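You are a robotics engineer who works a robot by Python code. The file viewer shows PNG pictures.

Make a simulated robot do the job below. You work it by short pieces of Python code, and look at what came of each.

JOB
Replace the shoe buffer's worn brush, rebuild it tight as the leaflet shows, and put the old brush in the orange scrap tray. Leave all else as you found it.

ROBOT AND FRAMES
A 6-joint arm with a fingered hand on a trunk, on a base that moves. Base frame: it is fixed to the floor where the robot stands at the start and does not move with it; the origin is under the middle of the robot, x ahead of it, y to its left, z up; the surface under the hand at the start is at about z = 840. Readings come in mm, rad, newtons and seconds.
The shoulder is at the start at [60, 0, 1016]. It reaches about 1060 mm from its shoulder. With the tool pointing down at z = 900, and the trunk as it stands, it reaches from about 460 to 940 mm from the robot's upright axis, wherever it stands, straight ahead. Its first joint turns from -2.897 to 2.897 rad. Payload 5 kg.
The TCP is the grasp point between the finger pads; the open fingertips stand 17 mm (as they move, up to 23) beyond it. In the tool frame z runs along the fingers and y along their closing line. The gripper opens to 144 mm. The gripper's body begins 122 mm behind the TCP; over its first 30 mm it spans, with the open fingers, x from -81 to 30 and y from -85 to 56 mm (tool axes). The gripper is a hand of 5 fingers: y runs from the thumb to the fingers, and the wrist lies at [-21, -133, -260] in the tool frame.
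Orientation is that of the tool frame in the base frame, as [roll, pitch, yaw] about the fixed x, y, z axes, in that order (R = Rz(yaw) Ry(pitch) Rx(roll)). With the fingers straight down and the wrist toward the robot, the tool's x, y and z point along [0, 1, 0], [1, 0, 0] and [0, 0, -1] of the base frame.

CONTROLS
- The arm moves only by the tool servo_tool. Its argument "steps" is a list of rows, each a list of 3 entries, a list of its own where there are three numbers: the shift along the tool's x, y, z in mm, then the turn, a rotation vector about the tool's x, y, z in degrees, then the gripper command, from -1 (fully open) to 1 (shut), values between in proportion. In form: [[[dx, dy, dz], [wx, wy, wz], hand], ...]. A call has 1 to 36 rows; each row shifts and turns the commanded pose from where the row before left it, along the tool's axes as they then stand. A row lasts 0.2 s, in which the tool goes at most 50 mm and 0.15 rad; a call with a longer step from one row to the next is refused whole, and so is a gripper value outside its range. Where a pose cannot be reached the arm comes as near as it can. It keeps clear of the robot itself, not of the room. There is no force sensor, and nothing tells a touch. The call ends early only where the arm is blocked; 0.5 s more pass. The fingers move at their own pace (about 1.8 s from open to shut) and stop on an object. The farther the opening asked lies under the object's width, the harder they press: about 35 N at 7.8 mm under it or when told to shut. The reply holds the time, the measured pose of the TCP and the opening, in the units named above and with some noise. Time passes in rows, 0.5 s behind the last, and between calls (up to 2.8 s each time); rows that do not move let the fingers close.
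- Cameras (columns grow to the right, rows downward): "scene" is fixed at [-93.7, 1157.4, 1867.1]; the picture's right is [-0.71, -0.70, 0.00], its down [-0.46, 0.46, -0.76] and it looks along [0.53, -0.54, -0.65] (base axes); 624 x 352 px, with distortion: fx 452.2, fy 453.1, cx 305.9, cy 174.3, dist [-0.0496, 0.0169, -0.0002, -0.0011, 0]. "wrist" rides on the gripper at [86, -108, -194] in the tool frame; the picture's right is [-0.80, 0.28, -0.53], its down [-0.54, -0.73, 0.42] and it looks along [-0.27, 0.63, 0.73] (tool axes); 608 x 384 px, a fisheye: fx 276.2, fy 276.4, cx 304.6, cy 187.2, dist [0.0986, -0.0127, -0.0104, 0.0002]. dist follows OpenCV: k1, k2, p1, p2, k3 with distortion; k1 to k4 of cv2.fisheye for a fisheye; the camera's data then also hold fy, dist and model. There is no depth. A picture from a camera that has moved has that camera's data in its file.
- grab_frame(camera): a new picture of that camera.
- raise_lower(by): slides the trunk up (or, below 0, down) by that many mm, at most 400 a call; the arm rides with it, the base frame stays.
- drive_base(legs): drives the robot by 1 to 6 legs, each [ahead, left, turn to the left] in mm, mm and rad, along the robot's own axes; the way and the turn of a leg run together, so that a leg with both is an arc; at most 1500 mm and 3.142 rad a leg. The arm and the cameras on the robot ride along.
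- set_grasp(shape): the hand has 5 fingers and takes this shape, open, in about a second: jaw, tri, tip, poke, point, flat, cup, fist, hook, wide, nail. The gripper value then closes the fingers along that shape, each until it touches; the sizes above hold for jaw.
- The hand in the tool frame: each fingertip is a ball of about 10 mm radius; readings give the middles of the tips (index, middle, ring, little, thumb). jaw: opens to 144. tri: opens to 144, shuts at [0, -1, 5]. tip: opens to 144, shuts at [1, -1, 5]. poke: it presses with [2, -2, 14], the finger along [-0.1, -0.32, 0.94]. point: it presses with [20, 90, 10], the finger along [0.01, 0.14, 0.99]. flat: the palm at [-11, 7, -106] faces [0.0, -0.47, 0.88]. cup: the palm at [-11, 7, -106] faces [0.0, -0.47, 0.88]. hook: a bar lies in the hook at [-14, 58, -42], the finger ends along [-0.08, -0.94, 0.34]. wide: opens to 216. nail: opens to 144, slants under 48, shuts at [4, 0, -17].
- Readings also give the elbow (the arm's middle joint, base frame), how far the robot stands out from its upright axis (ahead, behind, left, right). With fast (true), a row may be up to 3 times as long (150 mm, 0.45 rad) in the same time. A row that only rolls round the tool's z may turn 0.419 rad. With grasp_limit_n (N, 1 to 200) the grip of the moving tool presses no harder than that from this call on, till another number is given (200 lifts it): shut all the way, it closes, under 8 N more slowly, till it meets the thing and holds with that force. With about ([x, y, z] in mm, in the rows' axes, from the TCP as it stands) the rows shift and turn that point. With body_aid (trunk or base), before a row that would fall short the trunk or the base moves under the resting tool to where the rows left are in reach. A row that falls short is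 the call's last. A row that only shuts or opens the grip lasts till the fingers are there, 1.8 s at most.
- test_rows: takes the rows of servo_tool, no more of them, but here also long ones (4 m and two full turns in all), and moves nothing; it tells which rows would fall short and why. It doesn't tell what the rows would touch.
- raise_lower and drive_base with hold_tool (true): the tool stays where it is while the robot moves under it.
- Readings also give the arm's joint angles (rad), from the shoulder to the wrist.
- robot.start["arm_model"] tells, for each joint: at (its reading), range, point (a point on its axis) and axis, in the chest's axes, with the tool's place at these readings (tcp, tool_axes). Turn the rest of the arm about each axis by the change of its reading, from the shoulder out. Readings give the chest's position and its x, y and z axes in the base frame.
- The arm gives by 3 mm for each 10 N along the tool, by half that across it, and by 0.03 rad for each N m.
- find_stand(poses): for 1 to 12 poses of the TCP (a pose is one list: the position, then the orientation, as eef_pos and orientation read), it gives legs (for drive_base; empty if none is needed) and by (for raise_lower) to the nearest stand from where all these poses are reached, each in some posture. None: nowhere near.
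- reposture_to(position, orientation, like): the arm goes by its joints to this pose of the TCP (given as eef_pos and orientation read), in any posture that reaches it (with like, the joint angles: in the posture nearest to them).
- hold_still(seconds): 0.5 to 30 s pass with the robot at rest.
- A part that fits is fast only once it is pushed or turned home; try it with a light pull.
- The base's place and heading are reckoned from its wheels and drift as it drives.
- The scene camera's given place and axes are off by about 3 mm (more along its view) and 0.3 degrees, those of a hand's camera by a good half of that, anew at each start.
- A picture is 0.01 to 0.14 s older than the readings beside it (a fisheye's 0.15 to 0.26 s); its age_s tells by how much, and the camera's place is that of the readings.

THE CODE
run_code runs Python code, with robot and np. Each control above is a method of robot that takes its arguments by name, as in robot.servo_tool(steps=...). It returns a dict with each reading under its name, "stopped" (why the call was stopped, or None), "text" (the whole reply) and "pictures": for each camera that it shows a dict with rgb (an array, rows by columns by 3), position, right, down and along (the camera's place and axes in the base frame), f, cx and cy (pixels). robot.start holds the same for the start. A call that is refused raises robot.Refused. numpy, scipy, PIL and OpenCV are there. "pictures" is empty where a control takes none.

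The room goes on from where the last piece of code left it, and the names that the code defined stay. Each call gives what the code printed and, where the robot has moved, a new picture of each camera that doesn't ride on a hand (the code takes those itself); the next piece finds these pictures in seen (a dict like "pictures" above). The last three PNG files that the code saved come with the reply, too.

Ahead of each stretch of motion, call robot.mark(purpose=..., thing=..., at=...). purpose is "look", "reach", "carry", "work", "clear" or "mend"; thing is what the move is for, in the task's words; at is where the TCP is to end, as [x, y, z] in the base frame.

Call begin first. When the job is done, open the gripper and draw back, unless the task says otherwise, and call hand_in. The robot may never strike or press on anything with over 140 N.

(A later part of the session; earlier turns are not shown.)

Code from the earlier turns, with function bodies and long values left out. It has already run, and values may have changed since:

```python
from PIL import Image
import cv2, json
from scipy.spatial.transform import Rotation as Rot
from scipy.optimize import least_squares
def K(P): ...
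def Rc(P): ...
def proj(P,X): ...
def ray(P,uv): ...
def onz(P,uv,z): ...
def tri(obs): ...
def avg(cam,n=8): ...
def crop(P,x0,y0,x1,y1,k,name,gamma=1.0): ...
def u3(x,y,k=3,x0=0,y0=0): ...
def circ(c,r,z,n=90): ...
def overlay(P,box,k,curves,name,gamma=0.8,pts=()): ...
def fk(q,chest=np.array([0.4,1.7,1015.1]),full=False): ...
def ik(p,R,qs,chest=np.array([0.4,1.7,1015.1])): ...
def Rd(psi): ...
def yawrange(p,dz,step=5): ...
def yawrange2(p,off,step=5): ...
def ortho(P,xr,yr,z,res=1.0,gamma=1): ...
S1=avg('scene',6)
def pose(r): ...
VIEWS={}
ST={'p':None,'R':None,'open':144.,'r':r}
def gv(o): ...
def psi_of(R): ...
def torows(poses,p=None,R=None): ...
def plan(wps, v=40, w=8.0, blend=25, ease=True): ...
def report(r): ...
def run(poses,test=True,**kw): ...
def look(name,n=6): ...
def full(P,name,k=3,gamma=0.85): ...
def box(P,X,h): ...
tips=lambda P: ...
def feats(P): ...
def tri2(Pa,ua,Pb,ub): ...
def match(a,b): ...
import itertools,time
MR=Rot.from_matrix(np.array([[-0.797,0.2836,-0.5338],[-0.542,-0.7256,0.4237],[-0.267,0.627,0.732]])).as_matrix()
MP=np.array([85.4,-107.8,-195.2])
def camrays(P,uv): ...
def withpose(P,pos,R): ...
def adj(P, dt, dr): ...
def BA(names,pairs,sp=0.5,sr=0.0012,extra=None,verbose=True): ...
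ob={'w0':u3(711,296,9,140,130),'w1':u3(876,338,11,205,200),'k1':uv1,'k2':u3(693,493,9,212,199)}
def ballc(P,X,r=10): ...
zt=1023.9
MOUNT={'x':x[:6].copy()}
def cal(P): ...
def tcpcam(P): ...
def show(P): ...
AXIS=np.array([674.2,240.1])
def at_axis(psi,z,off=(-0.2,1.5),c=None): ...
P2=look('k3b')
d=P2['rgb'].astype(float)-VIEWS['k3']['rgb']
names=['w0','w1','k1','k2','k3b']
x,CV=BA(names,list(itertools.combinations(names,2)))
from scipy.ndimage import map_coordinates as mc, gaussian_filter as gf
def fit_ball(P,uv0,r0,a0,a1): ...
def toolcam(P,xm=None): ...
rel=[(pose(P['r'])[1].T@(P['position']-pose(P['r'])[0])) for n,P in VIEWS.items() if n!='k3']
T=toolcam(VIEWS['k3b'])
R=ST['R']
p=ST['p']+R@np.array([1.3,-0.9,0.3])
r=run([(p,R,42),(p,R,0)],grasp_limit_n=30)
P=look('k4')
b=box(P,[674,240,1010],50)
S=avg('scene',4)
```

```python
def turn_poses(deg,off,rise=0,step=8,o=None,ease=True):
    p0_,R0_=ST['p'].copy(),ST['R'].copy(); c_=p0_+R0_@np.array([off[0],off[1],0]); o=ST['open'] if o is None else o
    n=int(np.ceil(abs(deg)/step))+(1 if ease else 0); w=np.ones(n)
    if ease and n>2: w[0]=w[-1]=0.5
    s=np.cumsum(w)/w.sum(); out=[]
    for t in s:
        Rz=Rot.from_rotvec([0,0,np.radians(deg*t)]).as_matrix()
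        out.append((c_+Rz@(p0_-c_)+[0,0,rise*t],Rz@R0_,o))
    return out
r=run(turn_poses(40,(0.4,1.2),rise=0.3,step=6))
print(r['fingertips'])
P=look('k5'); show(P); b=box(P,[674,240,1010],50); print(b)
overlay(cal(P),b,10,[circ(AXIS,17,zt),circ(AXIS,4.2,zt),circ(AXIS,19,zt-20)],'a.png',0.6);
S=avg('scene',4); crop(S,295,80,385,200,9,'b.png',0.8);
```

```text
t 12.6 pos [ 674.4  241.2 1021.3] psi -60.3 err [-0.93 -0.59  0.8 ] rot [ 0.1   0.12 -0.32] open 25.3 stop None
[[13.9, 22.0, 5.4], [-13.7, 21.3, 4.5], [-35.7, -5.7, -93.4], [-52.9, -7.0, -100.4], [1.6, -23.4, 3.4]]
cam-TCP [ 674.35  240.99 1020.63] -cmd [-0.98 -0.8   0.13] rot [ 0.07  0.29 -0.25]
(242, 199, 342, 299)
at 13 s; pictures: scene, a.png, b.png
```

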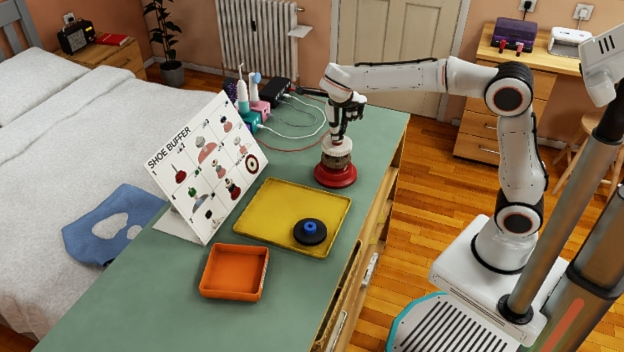

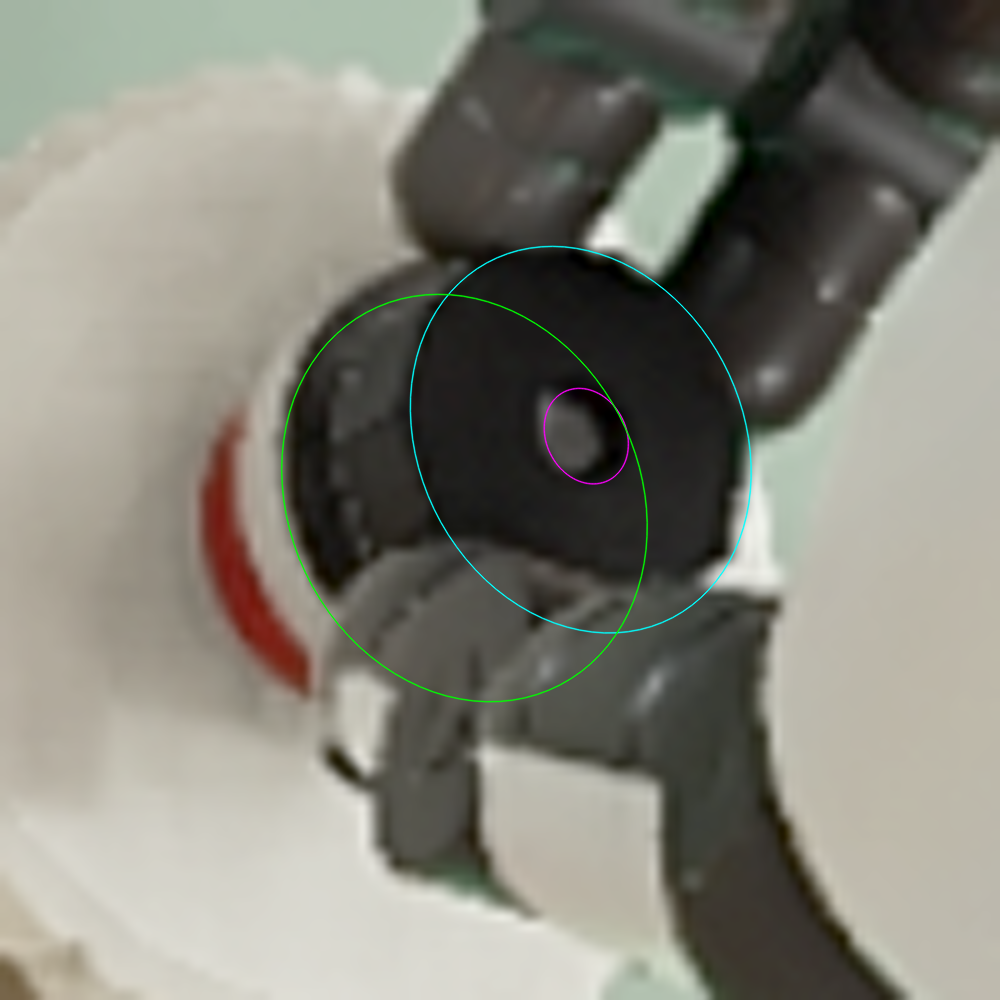

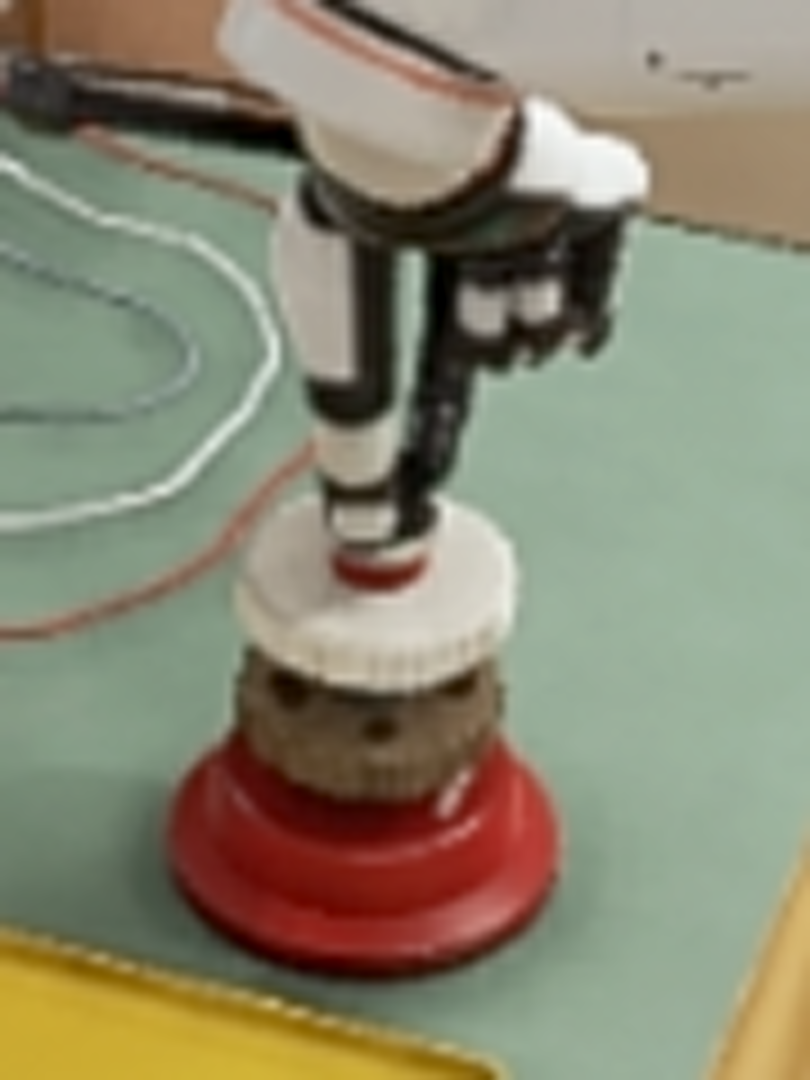

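```python
r=run(turn_poses(175,(0.4,1.2),rise=2.0,step=8.2))
print(r['fingertips']); print(r['text'])
P=look('k6'); show(P); b=box(P,[674,240,1010],50); print(b)
overlay(cal(P),b,10,[circ(AXIS,17,zt),circ(AXIS,4.2,zt),circ(AXIS,19,zt-20)],'a.png',0.6);
S=avg('scene',4); crop(S,295,80,385,200,9,'b.png',0.8); full(P,'c.png')
```

```text
t 17.6 pos [ 675.9  238.5 1023.2] psi 114.9 err [-1.25 -1.53  0.7 ] rot [ 0.25 -0.33 -0.1 ] open 24.5 stop None
[[14.6, 22.1, 5.7], [-12.6, 20.6, 5.2], [-35.7, -5.7, -93.4], [-52.9, -7.0, -100.4], [0.5, -23.0, 2.9]]
clock: 17.6
eef_pos: [675.9, 238.5, 1023.2]
orientation: [3.14, 0.007, -2.707]
opening: 24.5
shape: tri
fingertips: [[14.6, 22.1, 5.7], [-12.6, 20.6, 5.2], [-35.7, -5.7, -93.4], [-52.9, -7.0, -100.4], [0.5, -23.0, 2.9]]
joint angles: [0.038, 0.616, 0.0, 1.045, -0.197, 2.208, -2.798]
elbow: [333.8, 141.5, 1285.0]
joints allow a turn about the tool's z of: [4.189, 0.0]
trunk travel left (down, up): [-425.0, 165.0]
robot x, y, heading: [40.6, 150.7, 0.005]
stands out: [779.0, 319.0, 319.0, 319.0]
chest position: [41.7, 150.7, 1015.3]
chest axes: [[1.0, -0.0022, -0.0009], [0.0022, 1.0, -0.0004], [0.0009, 0.0004, 1.0]]
cam-TCP [ 676.79  237.39 1022.36] -cmd [-0.36 -2.65 -0.14] rot [ 0.28 -0.52 -0.12]
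(240, 196, 340, 296)
at 18 s; pictures: scene, a.png, b.png, c.png
```

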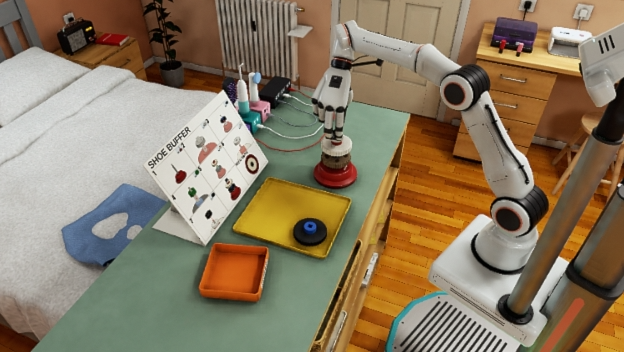

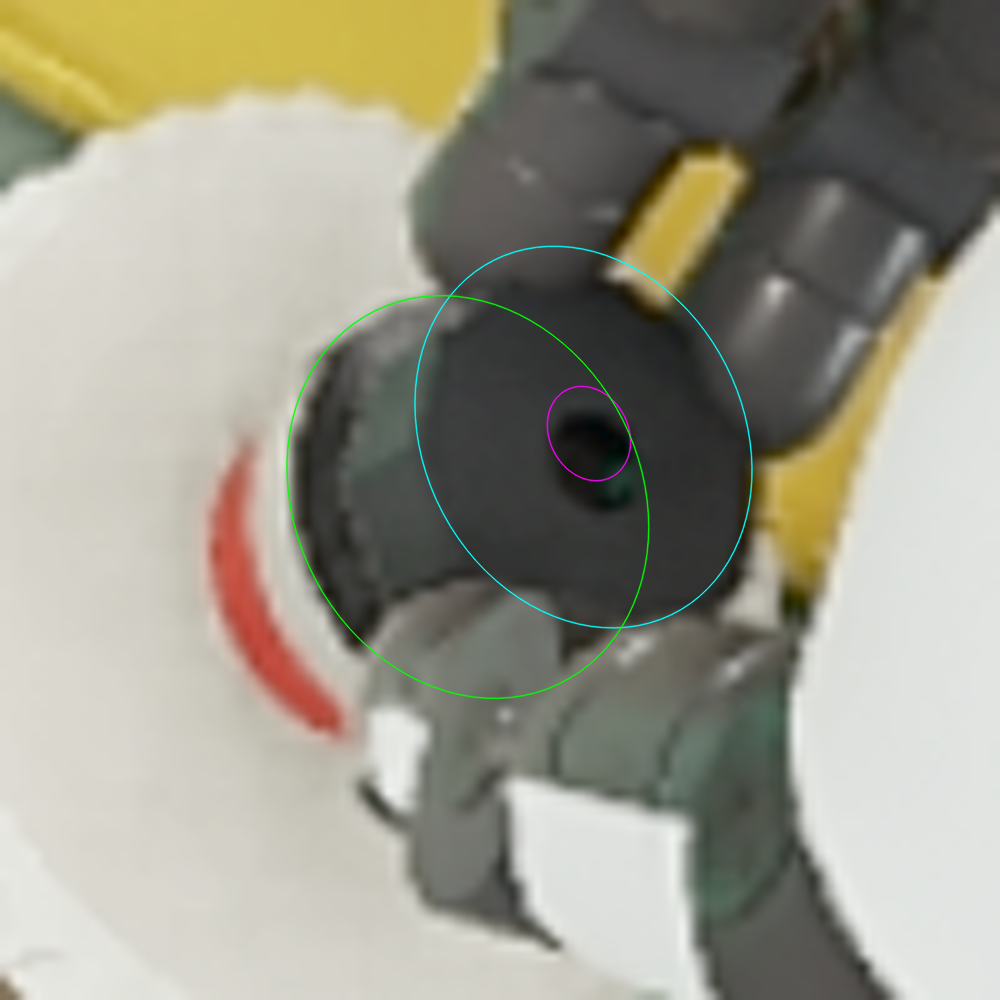

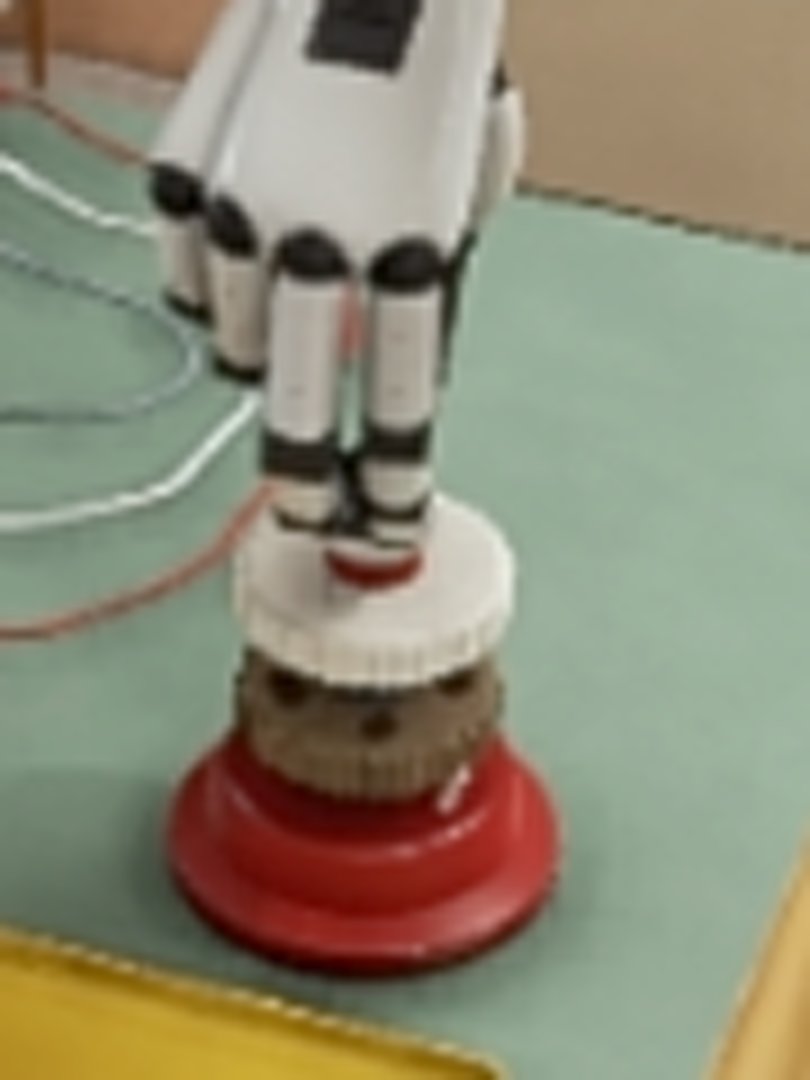

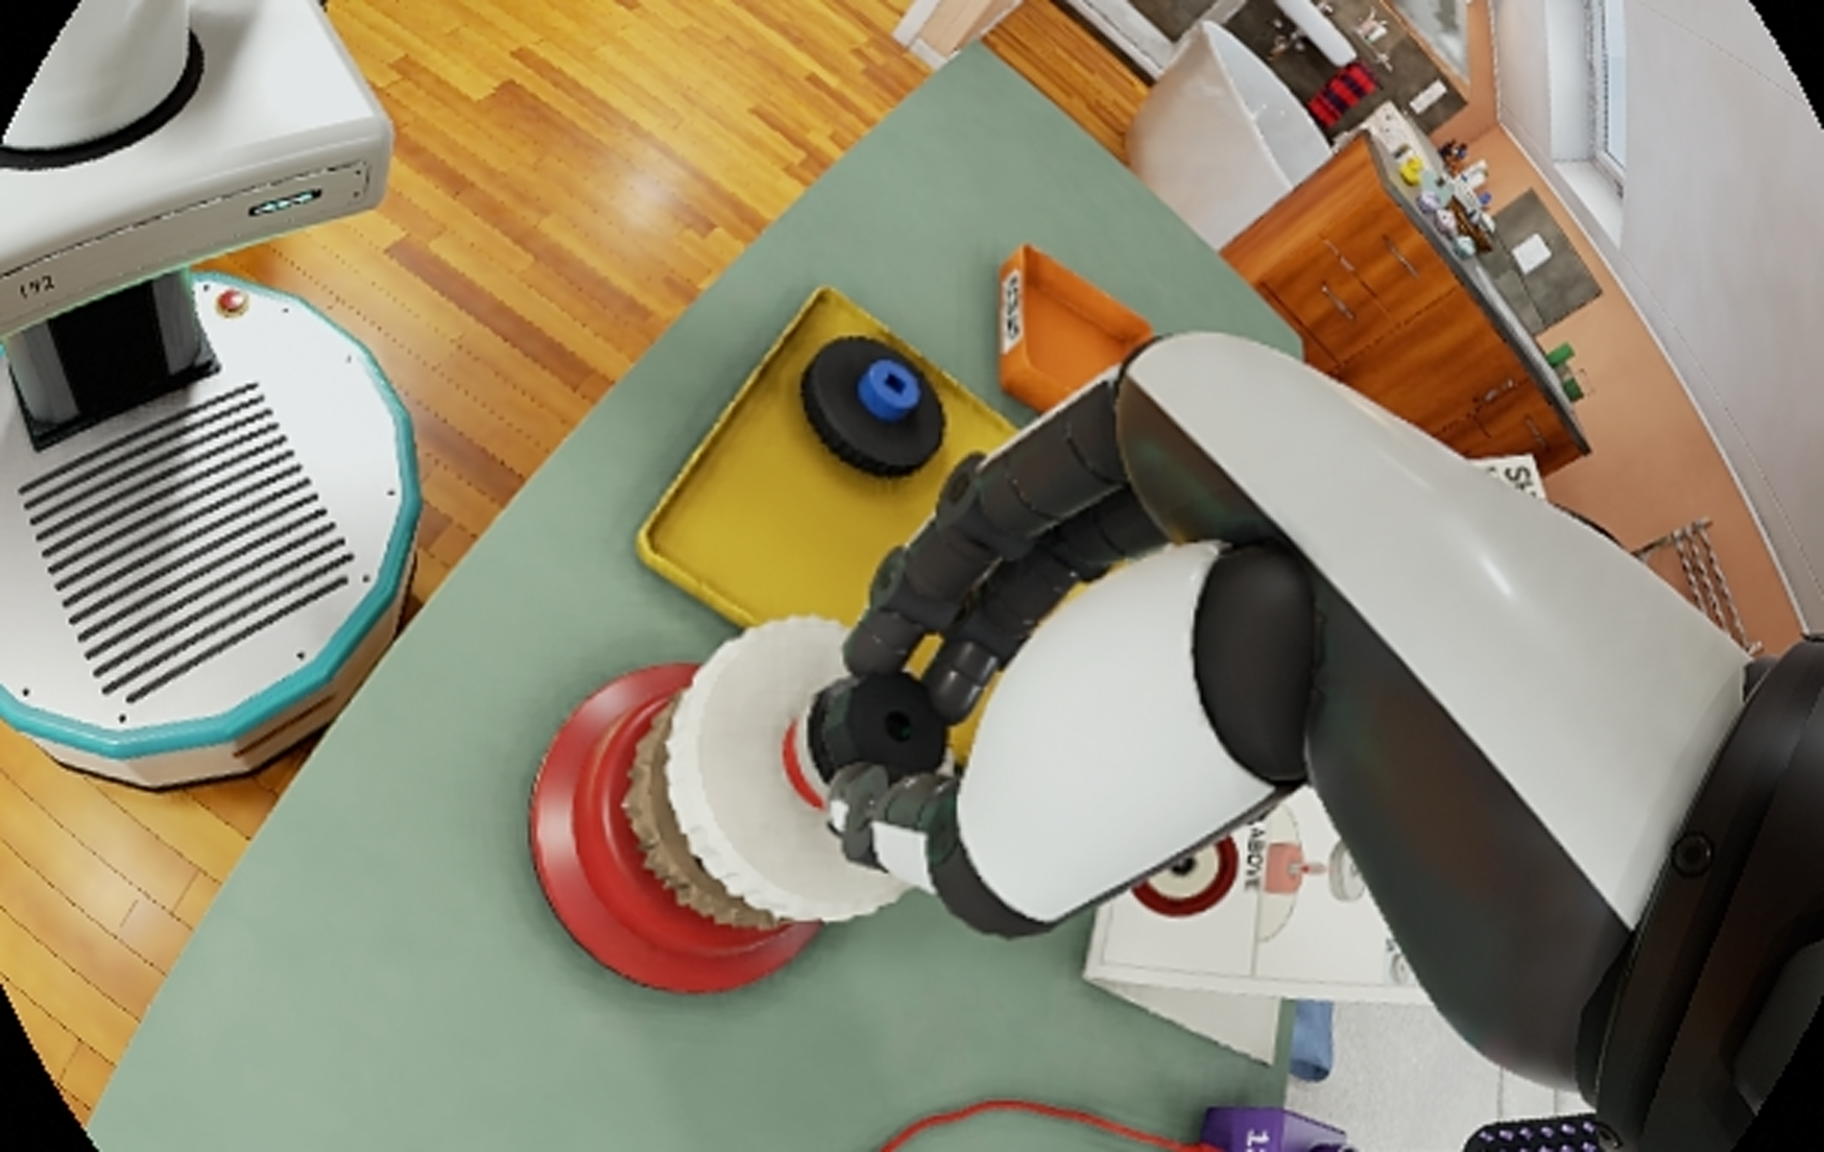

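```python
def sshift(A,B,bx):
    x0,y0,x1,y1=bx
    a=cv2.cvtColor(A['rgb'],cv2.COLOR_RGB2GRAY).astype(np.float32); b_=cv2.cvtColor(B['rgb'],cv2.COLOR_RGB2GRAY).astype(np.float32)
    a=gf(a,0.7); b_=gf(b_,0.7); yy_,xx_=np.mgrid[y0:y1,x0:x1]
    s=least_squares(lambda v:(v[2]*mc(b_,[yy_+v[1],xx_+v[0]],order=3)+v[3]-a[y0:y1,x0:x1]).ravel(),[0,0,1,0],loss='soft_l1',f_scale=4,diff_step=None)
    return s.x[:2]
def stack_shift(S): return {'pad':sshift(S1,S,(318,148,356,162)),'base':sshift(S1,S,(310,170,362,192)),'ref':sshift(S1,S,(228,222,262,240))}
print(stack_shift(S))
r=run([(ST['p'],ST['R'],50)])
P=look('k7'); show(P); b=(240,196,340,296)
overlay(cal(P),b,10,[circ(AXIS,17,zt),circ(AXIS,4.2,zt),circ(AXIS,19,zt-20)],'a.png',0.5);
S=avg('scene',8); crop(S,295,80,385,200,9,'b.png',0.8); print(stack_shift(S))
```

```text
{'pad': array([-0.02, -0.1 ]), 'base': array([-0.  , -0.01]), 'ref': array([-0.01, -0.1 ])}
t 19.3 pos [ 678.3  239.1 1022.3] psi 114.9 err [ 1.15 -0.93 -0.2 ] rot [ 0.03  0.14 -0.1 ] open 50.0 stop None
cam-TCP [ 677.85  237.33 1021.99] -cmd [ 0.7  -2.7  -0.51] rot [-0.12  0.07 -0.12]
{'pad': array([ 0.01, -0.05]), 'base': array([-0.01,  0.01]), 'ref': array([ 0.01, -0.03])}
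at 19 s; pictures: scene, a.png, b.png
```

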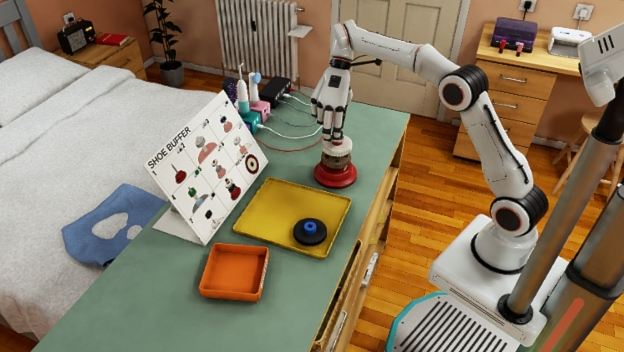

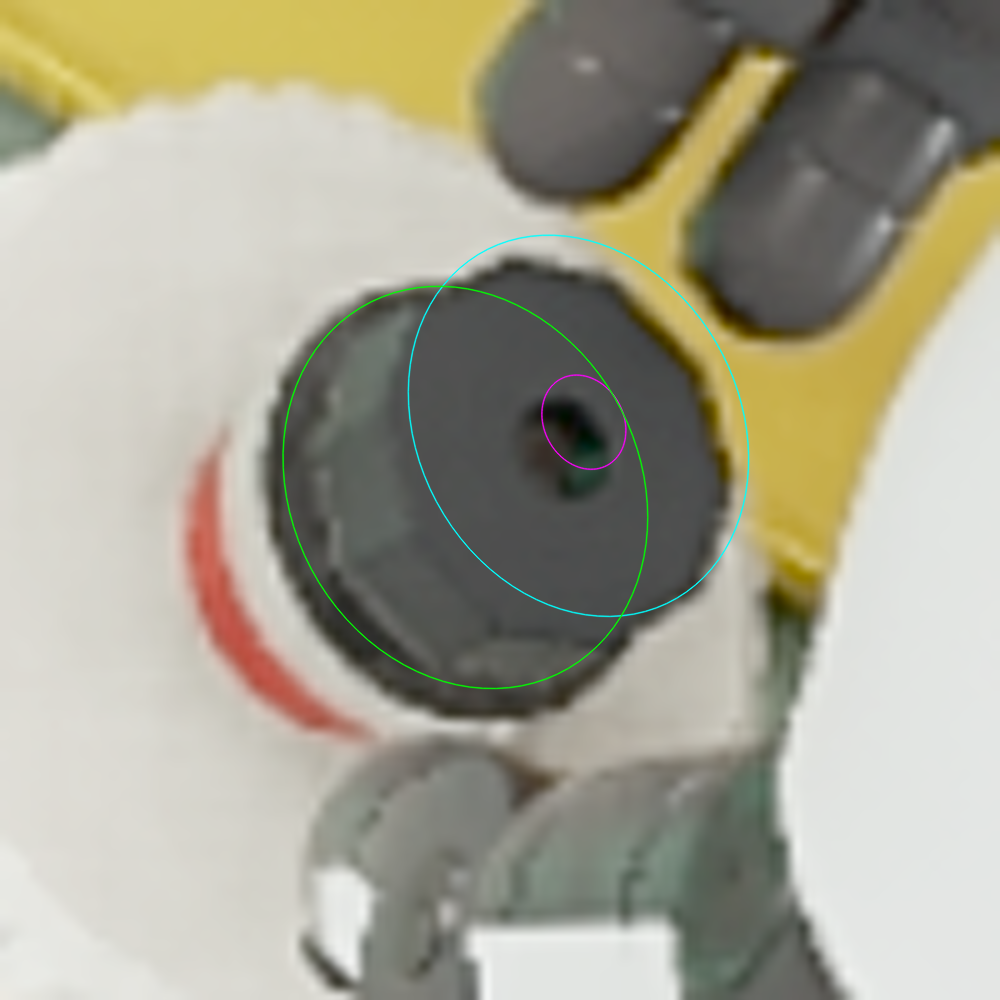

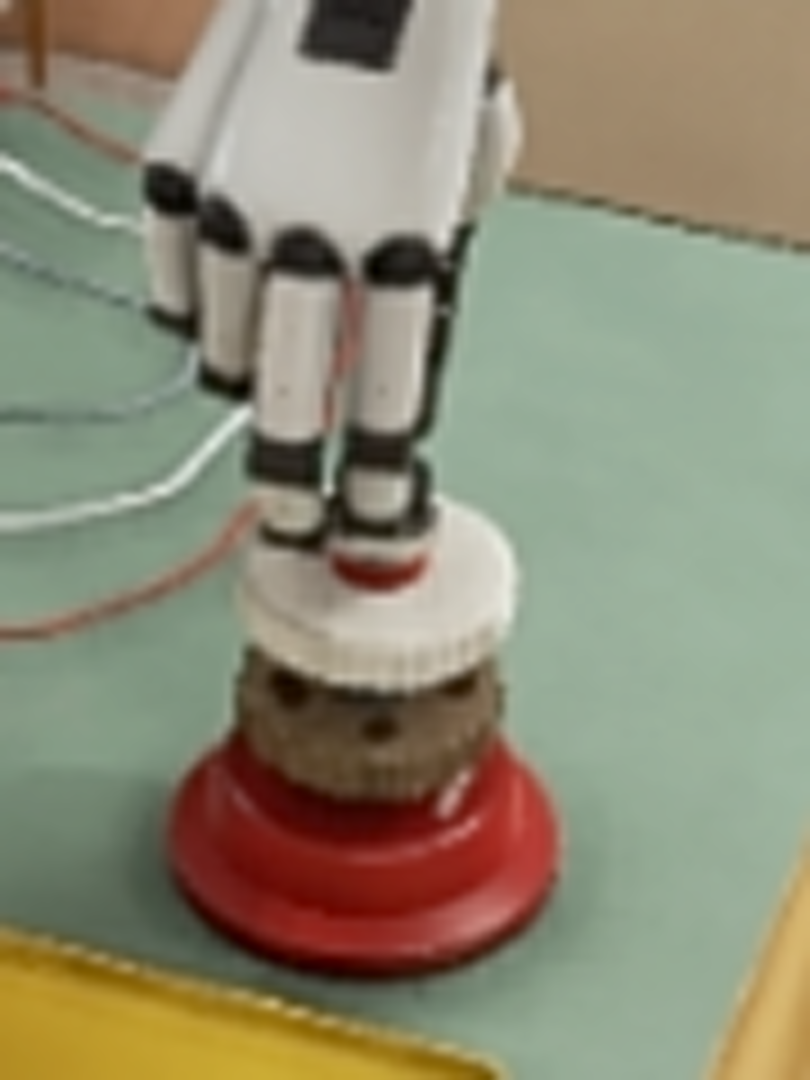

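```python
def sshift(A,B,bx):
    x0,y0,x1,y1=bx
    a=gf(A['rgb'].astype(float).mean(2),0.7); b_=gf(B['rgb'].astype(float).mean(2),0.7); yy_,xx_=np.mgrid[y0:y1,x0:x1].astype(float)
    s=least_squares(lambda v:(v[2]*mc(b_,[yy_+v[1]-1,xx_+v[0]-1],order=3)+v[3]-1-a[y0:y1,x0:x1]).ravel(),[1,1,1,1],loss='soft_l1',f_scale=4,diff_step=1e-3)
    return s.x[:2]-1
print(stack_shift(S))
def cmdcam(P,useR=True):
    cp,cR=P['cmd']
    if useR: cR=Rot.from_matrix([tcpcam(P)[1],pose(P['r'])[1]]).mean().as_matrix()
    T=toolcam(P); return withpose(P,cp+cR@T['position'],Rc(T)@cR.T)
ob['k7']=u3(565,447,10,240,196)
for n in ('k1','k2','k3b','k7'):
    P=VIEWS[n]; z=1023.2+(1.0 if n=='k7' else 0)
    print(n,'cmd',onz(cmdcam(P),ob[n],z),onz(cmdcam(P,False),ob[n],z),'cam',onz(cal(P),ob[n],z))
a=crop(VIEWS['k3b'],242,199,342,299,9,None,0.5); b_=crop(VIEWS['k7'],240,198,340,298,9,None,0.5)
Image.fromarray(np.hstack([a,b_])).save('a.png')
```

```text
{'pad': array([ 0.03, -0.04]), 'base': array([-0.04,  0.01]), 'ref': array([ 0.09, -0.04])}
k1 cmd [[ 672.09  237.5  1023.2 ]] [[ 672.04  237.46 1023.2 ]] cam [[ 674.36  238.7  1023.2 ]]
k2 cmd [[ 673.53  240.18 1023.2 ]] [[ 673.49  240.12 1023.2 ]] cam [[ 673.28  240.21 1023.2 ]]
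k3b cmd [[ 675.94  241.01 1023.2 ]] [[ 675.94  241.01 1023.2 ]] cam [[ 675.89  239.48 1023.2 ]]
k7 cmd [[ 674.07  239.78 1024.2 ]] [[ 674.07  239.77 1024.2 ]] cam [[ 674.7   236.72 1024.2 ]]
at 19 s; pictures: a.png
```

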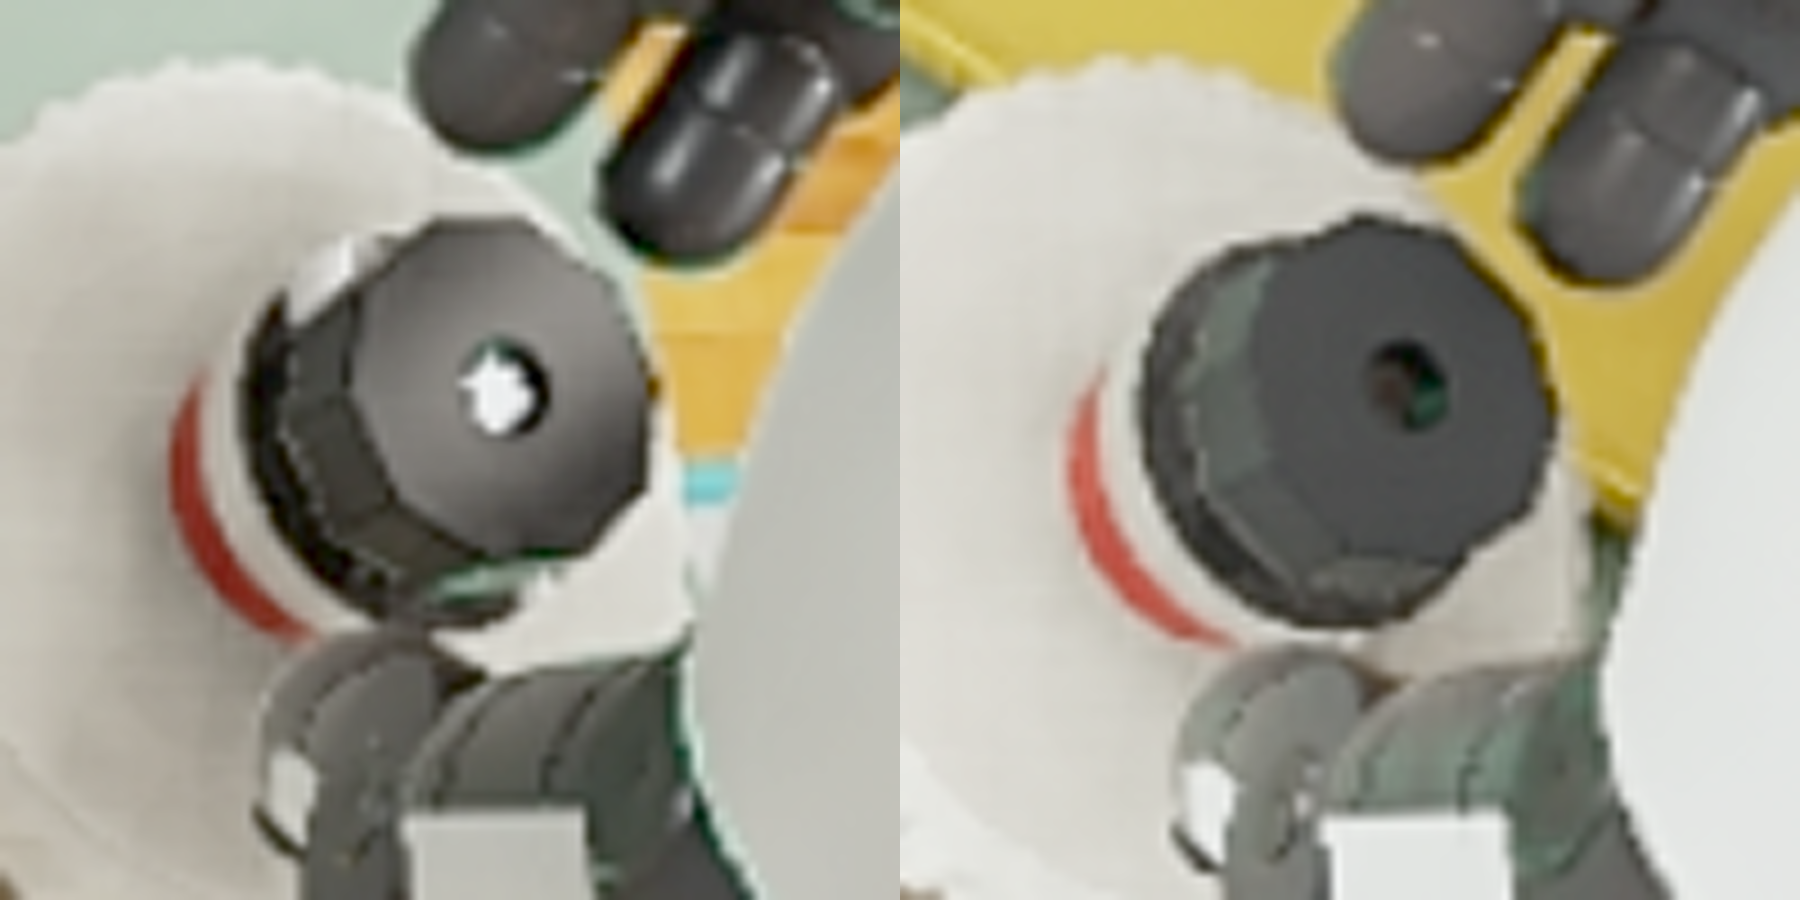

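```python
def redness(P):
    im=P['rgb'].astype(float); return (im[...,0]-im[...,1])/(im[...,0]+im[...,1]+30)
def hubfit(T,P,z,r=18,c0=(0,0),arc=(-100,5),sign=1):
    # outer edge of the red hub's foot, in the frame of camera T; returns centre
    g=redness(P); c_=np.array(c0,float)
    for it in range(4):
        pts=[]
        for a in np.radians(np.linspace(arc[0],arc[1],25)):
            d=np.array([np.cos(a),np.sin(a)]); s=np.linspace(r-2.5,r+4,66); Q=np.c_[c_+s[:,None]*d,np.full(66,z)]
            u=proj(T,Q); v=mc(g,[u[:,1],u[:,0]],order=3,mode='nearest'); dv=-np.gradient(gf(v,3)); i=np.argmax(dv)
            if dv[i]>0.006: pts.append(Q[i,:2])
        pts=np.array(pts); s=least_squares(lambda v:np.linalg.norm(pts-v,axis=1)-r,c_,loss='soft_l1',f_scale=.3); c_=s.x
    return c_,len(pts),round(float(np.std(s.fun)),2)
ZHUB=986.
for n in ('k2','k3b','k4','k5','k6','k7'):
    P=VIEWS[n]; T=toolcam(P); z=P['cmd'][0][2]-ZHUB
    c0=(P['cmd'][1].T@(np.r_[AXIS,0]-P['cmd'][0]))[:2]
    print(n,hubfit(T,P,z,c0=c0))
def roll_poses(deg,pend,o,step=17):
    # shift in the eased first and last rows, pure roll between
    n=int(np.ceil((abs(deg)-16)/step)); w=np.r_[8,np.full(n,(abs(deg)-16)/n),8]*np.sign(deg); s=np.cumsum(w); p0_=ST['p'].copy(); out=[]
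    for i,a in enumerate(s):
        out.append(((p0_+pend)/2 if i<len(s)-1 else np.array(pend,float),Rot.from_rotvec([0,0,np.radians(a)]).as_matrix()@ST['R'],o))
    return out
p,R=at_axis(-105,1021.8,off=(-0.1,0.9),c=(675.0,240.4))
r=run(roll_poses(-220,p,48)+[(p,R,48)])
P=look('k8'); show(P); T=toolcam(P); print(hubfit(T,P,P['cmd'][0][2]-ZHUB))
crop(P,242,199,342,299,8,'a.png',0.6);
```

```text
k2 (array([-5.95,  1.06]), 25, 0.15)
k3b (array([1.33, 0.24]), 25, 0.12)
k4 (array([0.09, 0.66]), 24, 0.13)
k5 (array([0.16, 1.28]), 22, 0.16)
k6 (array([0.53, 1.46]), 24, 0.14)
k7 (array([3.04, 1.05]), 25, 0.13)
t 23.1 pos [ 676.   241.1 1023.2] psi -105.0 err [ 0.67 -0.14  1.4 ] rot [ 0.09 -0.02  0.05] open 48.6 stop None
cam-TCP [ 676.53  240.34 1022.81] -cmd [ 1.2  -0.91  1.01] rot [0.2  0.05 0.06]
(array([-1.92,  0.64]), 24, 0.31)
at 23 s; pictures: scene, a.png
```

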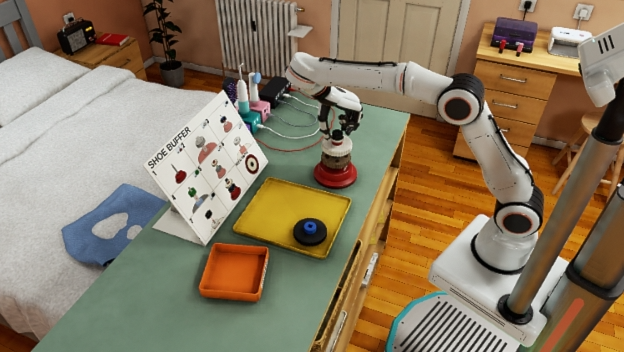

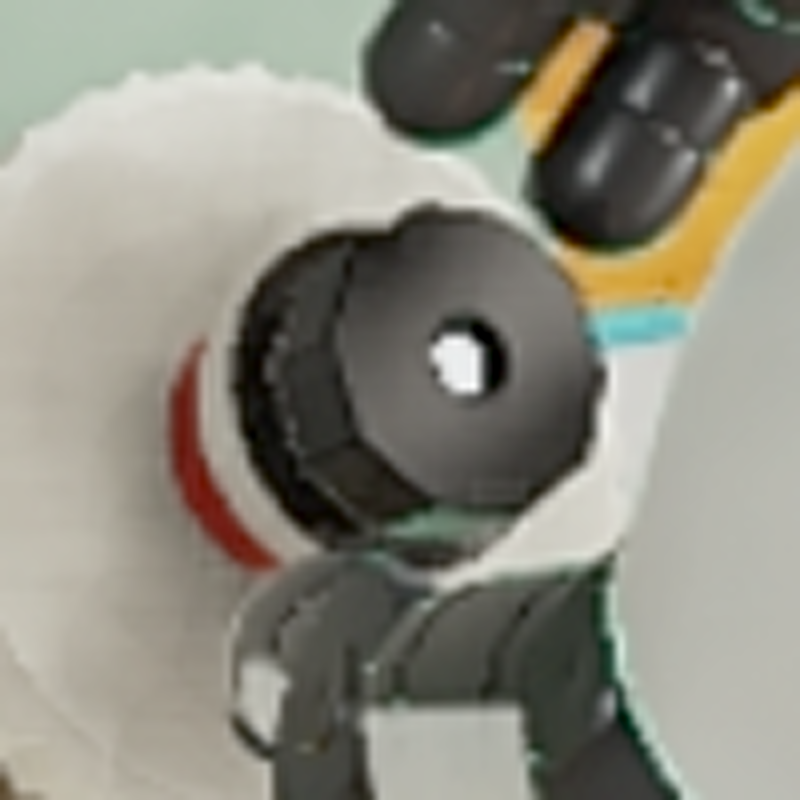

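```python
NAT=np.array([0.1,0.9])
CPATH={-105:(673.3,241.1),-60:(673.8,240.3),5:(674.0,239.8),115:(674.0,239.7)}
def cpath(psi):
    ks=sorted(CPATH); return np.array([np.interp(psi,ks,[CPATH[k][j] for k in ks]) for j in (0,1)])
def stroke_poses(a0,a1,z0,z1,o=0,step=8.3,cp=cpath):
    n=int(np.ceil(abs(a1-a0)/step))+1; w=np.ones(n); w[0]=w[-1]=.5; s=np.cumsum(w)/w.sum()
    return [(*at_axis(a0+(a1-a0)*t,z0+(z1-z0)*t,NAT,cp(a0+(a1-a0)*t)),o) for t in s]
def lean(n=4):
    S=avg('scene',n); d=stack_shift(S); print('lean px pad',d['pad'],'base',d['base']); return S
def hubnow(name):
    P=look(name,4); h=hubfit(toolcam(P),P,P['cmd'][0][2]-ZHUB); w=P['cmd'][0]+P['cmd'][1]@np.r_[h[0],0]; print(name,'hub in tool',h,'implied',w[:2]); return P,h[0],w[:2]
p,R=at_axis(-105,1021.0,NAT,cpath(-105))
r=run([(p,R,42),(p,R,0)]+stroke_poses(-105,5,1021.0,1021.8)); print(r['fingertips']); S=lean(); hubnow('k9')
```

```text
t 28.3 pos [ 673.9  237.6 1021.7] psi 5.1 err [ 0.79 -2.02 -0.1 ] rot [-0.16 -0.16  0.05] open 26.8 stop None
[[11.9, 22.4, 5.0], [-12.7, 22.0, 4.5], [-36.2, -7.3, -93.4], [-52.7, -8.1, -99.8], [1.2, -24.0, 3.7]]
lean px pad [ 0.04 -0.04] base [-0.  0.]
k9 hub in tool (array([0.67, 0.41]), 24, 0.19) implied [673.46 240.33]
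at 28 s; pictures: scene
```

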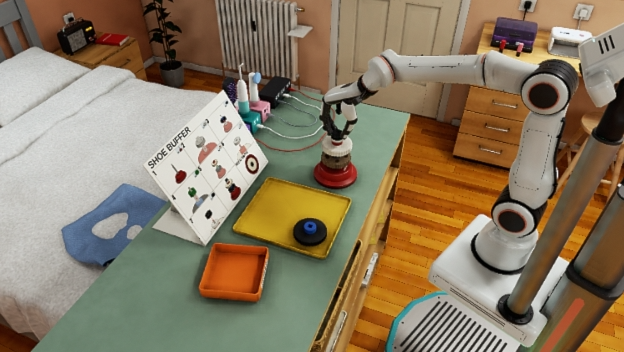

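```python
r=run(stroke_poses(5,115,1021.8,1024.0)); print(r['fingertips']); S=lean(); P,_,_=hubnow('k10')
a=crop(VIEWS['k6'],242,199,342,299,8,None,0.5); b_=crop(P,242,199,342,299,8,None,0.5)
Image.fromarray(np.hstack([a,b_])).save('a.png')
```

```text
t 31.7 pos [ 674.9  238.5 1022.5] psi 115.1 err [ 0.43 -0.43 -1.5 ] rot [ 0.28 -0.12  0.13] open 26.7 stop None
[[12.5, 20.3, 5.0], [-12.7, 22.0, 4.5], [-36.2, -7.3, -93.4], [-52.7, -8.1, -99.8], [-1.5, -22.9, 3.4]]
lean px pad [ 0.03 -0.02] base [-0.04  0.01]
k10 hub in tool (array([-0.18,  1.15]), 25, 0.14) implied [674.15 240.04]
at 32 s; pictures: scene, a.png
```

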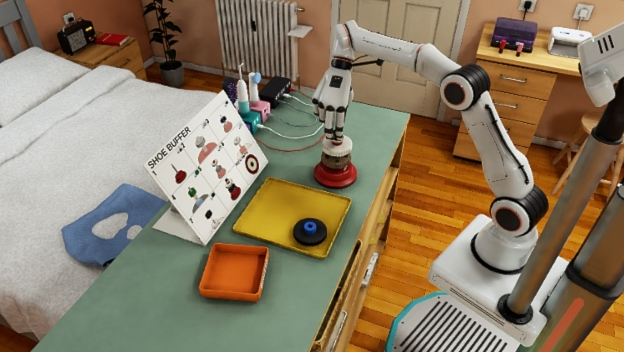

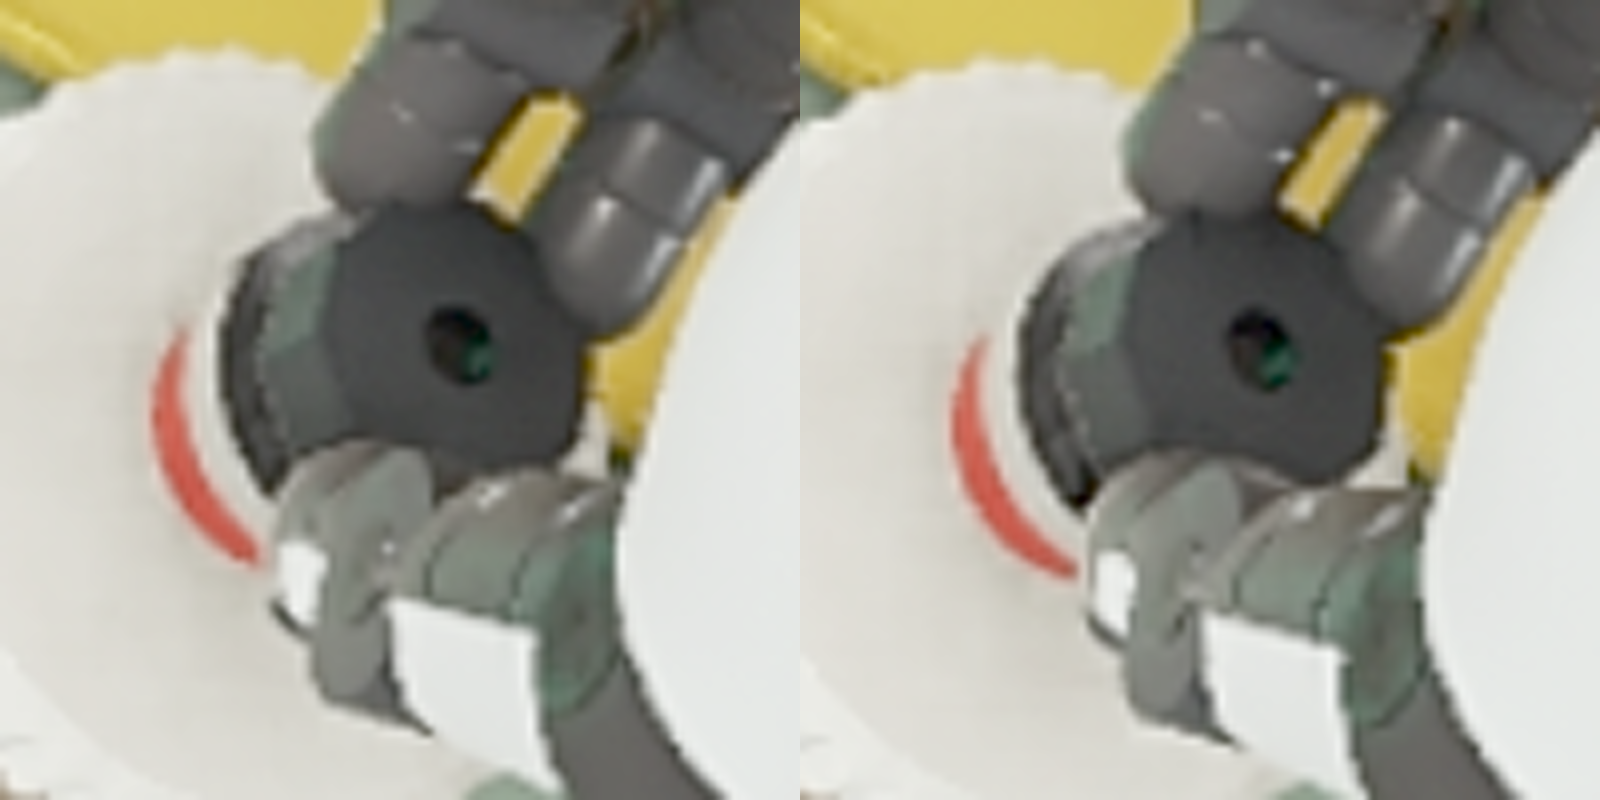

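```python
def back_swing(z,name,a=-105):
    p,R=at_axis(a,z,NAT,cpath(a))
    r=run([(ST['p'],ST['R'],46)]+roll_poses(a-psi_of(ST['R']),p,46)+[(p,R,46)])
    return hubnow(name)
P,h,w=back_swing(1021.5,'k11')
ims=[]
for n in ('k3b','k8','k11'):
    Q=VIEWS[n]; T=toolcam(Q); z=Q['cmd'][0][2]-ZHUB; h_=hubfit(T,Q,z)[0]; u=proj(T,np.r_[h_,z])[0]
    M=np.float32([[9,0,-9*(u[0]-25)],[0,9,-9*(u[1]-42)]]); im=cv2.warpAffine((255*(Q['rgb']/255.)**0.55).astype(np.uint8),M,(630,620),flags=cv2.INTER_CUBIC)
    for xx_ in range(0,630,90): im[:,xx_]=(0,255,255)
    ims.append(im)
Image.fromarray(np.hstack(ims)).save('a.png')
```

```text
t 36.4 pos [ 673.   240.7 1023.8] psi -104.8 err [-0.44 -1.3   2.3 ] rot [ 0.   -0.12  0.22] open 46.6 stop None
k11 hub in tool (array([1.46, 0.38]), 25, 0.17) implied [674.75 241.25]
at 36 s; pictures: scene, a.png
```

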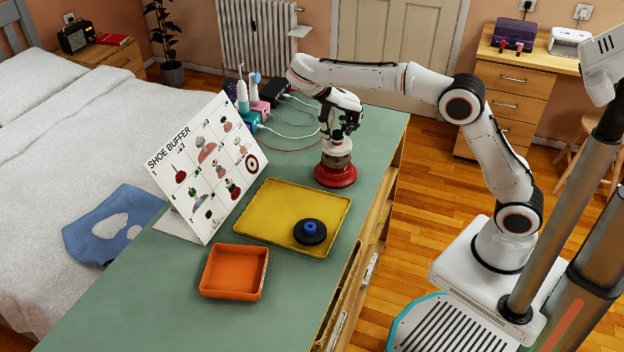

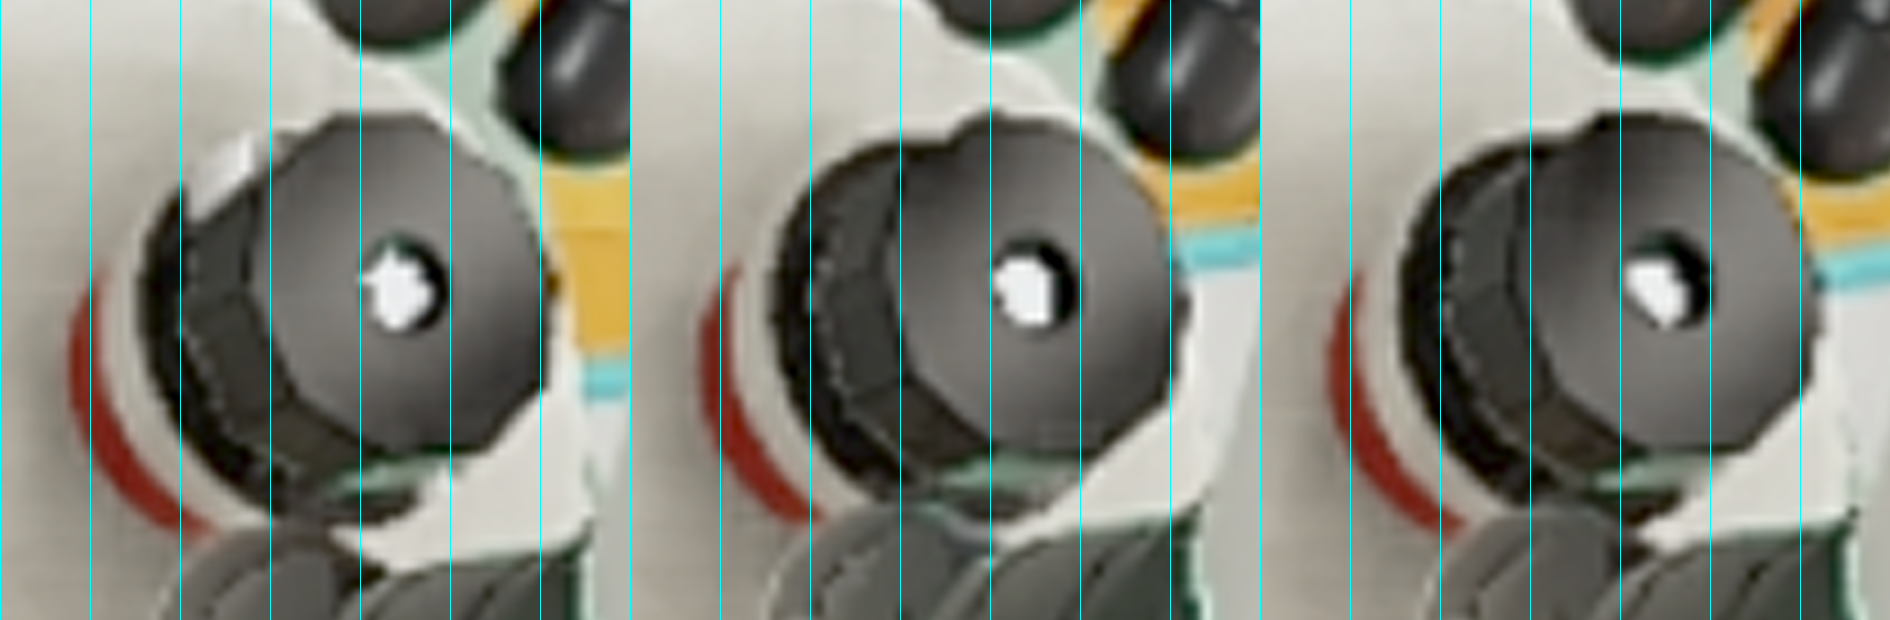

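```python
def darkfit(T,P,z,r=19,c0=(0,0),arc=(-50,40)):
    g=P['rgb'].astype(float).mean(2); c_=np.array(c0,float)
    for it in range(4):
        pts=[]
        for a in np.radians(np.linspace(arc[0],arc[1],25)):
            d=np.array([np.cos(a),np.sin(a)]); s=np.linspace(r-4,r+3.5,76); Q=np.c_[c_+s[:,None]*d,np.full(76,z)]
            u=proj(T,Q); v=mc(g,[u[:,1],u[:,0]],order=3,mode='nearest'); dv=np.gradient(gf(v,3)); i=np.argmax(dv)
            if dv[i]>1.5: pts.append(Q[i,:2])
        pts=np.array(pts); s=least_squares(lambda v:np.linalg.norm(pts-v,axis=1)-r,c_,loss='soft_l1',f_scale=.3); c_=s.x
    return c_,len(pts),round(float(np.std(s.fun)),2)
def nutrise(P):
    T=toolcam(P); z=P['cmd'][0][2]-ZHUB; h=hubfit(T,P,z)[0]; zf=z-18
    f_=darkfit(T,P,zf,c0=h)[0]; v=(np.r_[h,zf]-T['position']); v=v[:2]/v[2]
    return round(float((f_-h)[0]/v[0]),2)
print([(n,nutrise(VIEWS[n])) for n in ('k3b','k4','k5','k6','k7','k8','k9','k10','k11')])
def do_stroke(w,z0,z1,name,a0=-105,a1=115):
    CPATH[-105]=tuple(w); p,R=at_axis(a0,z0,NAT,cpath(a0))
    r=run([(p,R,40),(p,R,0)]+stroke_poses(a0,a1,z0,z1)); print(r['fingertips'][:2],r['fingertips'][4]); lean(); P,_,_=hubnow(name); print('rise',nutrise(P)); return P
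P=do_stroke(w,1020.5,1025.5,'k12')
a=crop(VIEWS['k10'],242,199,342,299,7,None,0.5); b_=crop(P,242,199,342,299,7,None,0.5)
Image.fromarray(np.hstack([a,b_])).save('a.png')
```

```text
[('k3b', 0.16), ('k4', -1.92), ('k5', -1.44), ('k6', -1.05), ('k7', -1.69), ('k8', -2.2), ('k9', -2.08), ('k10', -0.83), ('k11', -1.96)]
t 43.8 pos [ 674.5  236.8 1023.4] psi 115.2 err [ 0.03 -2.13 -2.1 ] rot [-0.02  0.12  0.19] open 23.6 stop None
[[11.5, 20.8, 5.6], [-12.8, 24.2, 5.7]] [-0.4, -23.1, 4.3]
lean px pad [ 0.03 -0.02] base [-0.03  0.02]
k12 hub in tool (array([-1.88,  2.23]), 25, 0.14) implied [675.23 241.74]
rise -1.58
at 44 s; pictures: scene, a.png
```

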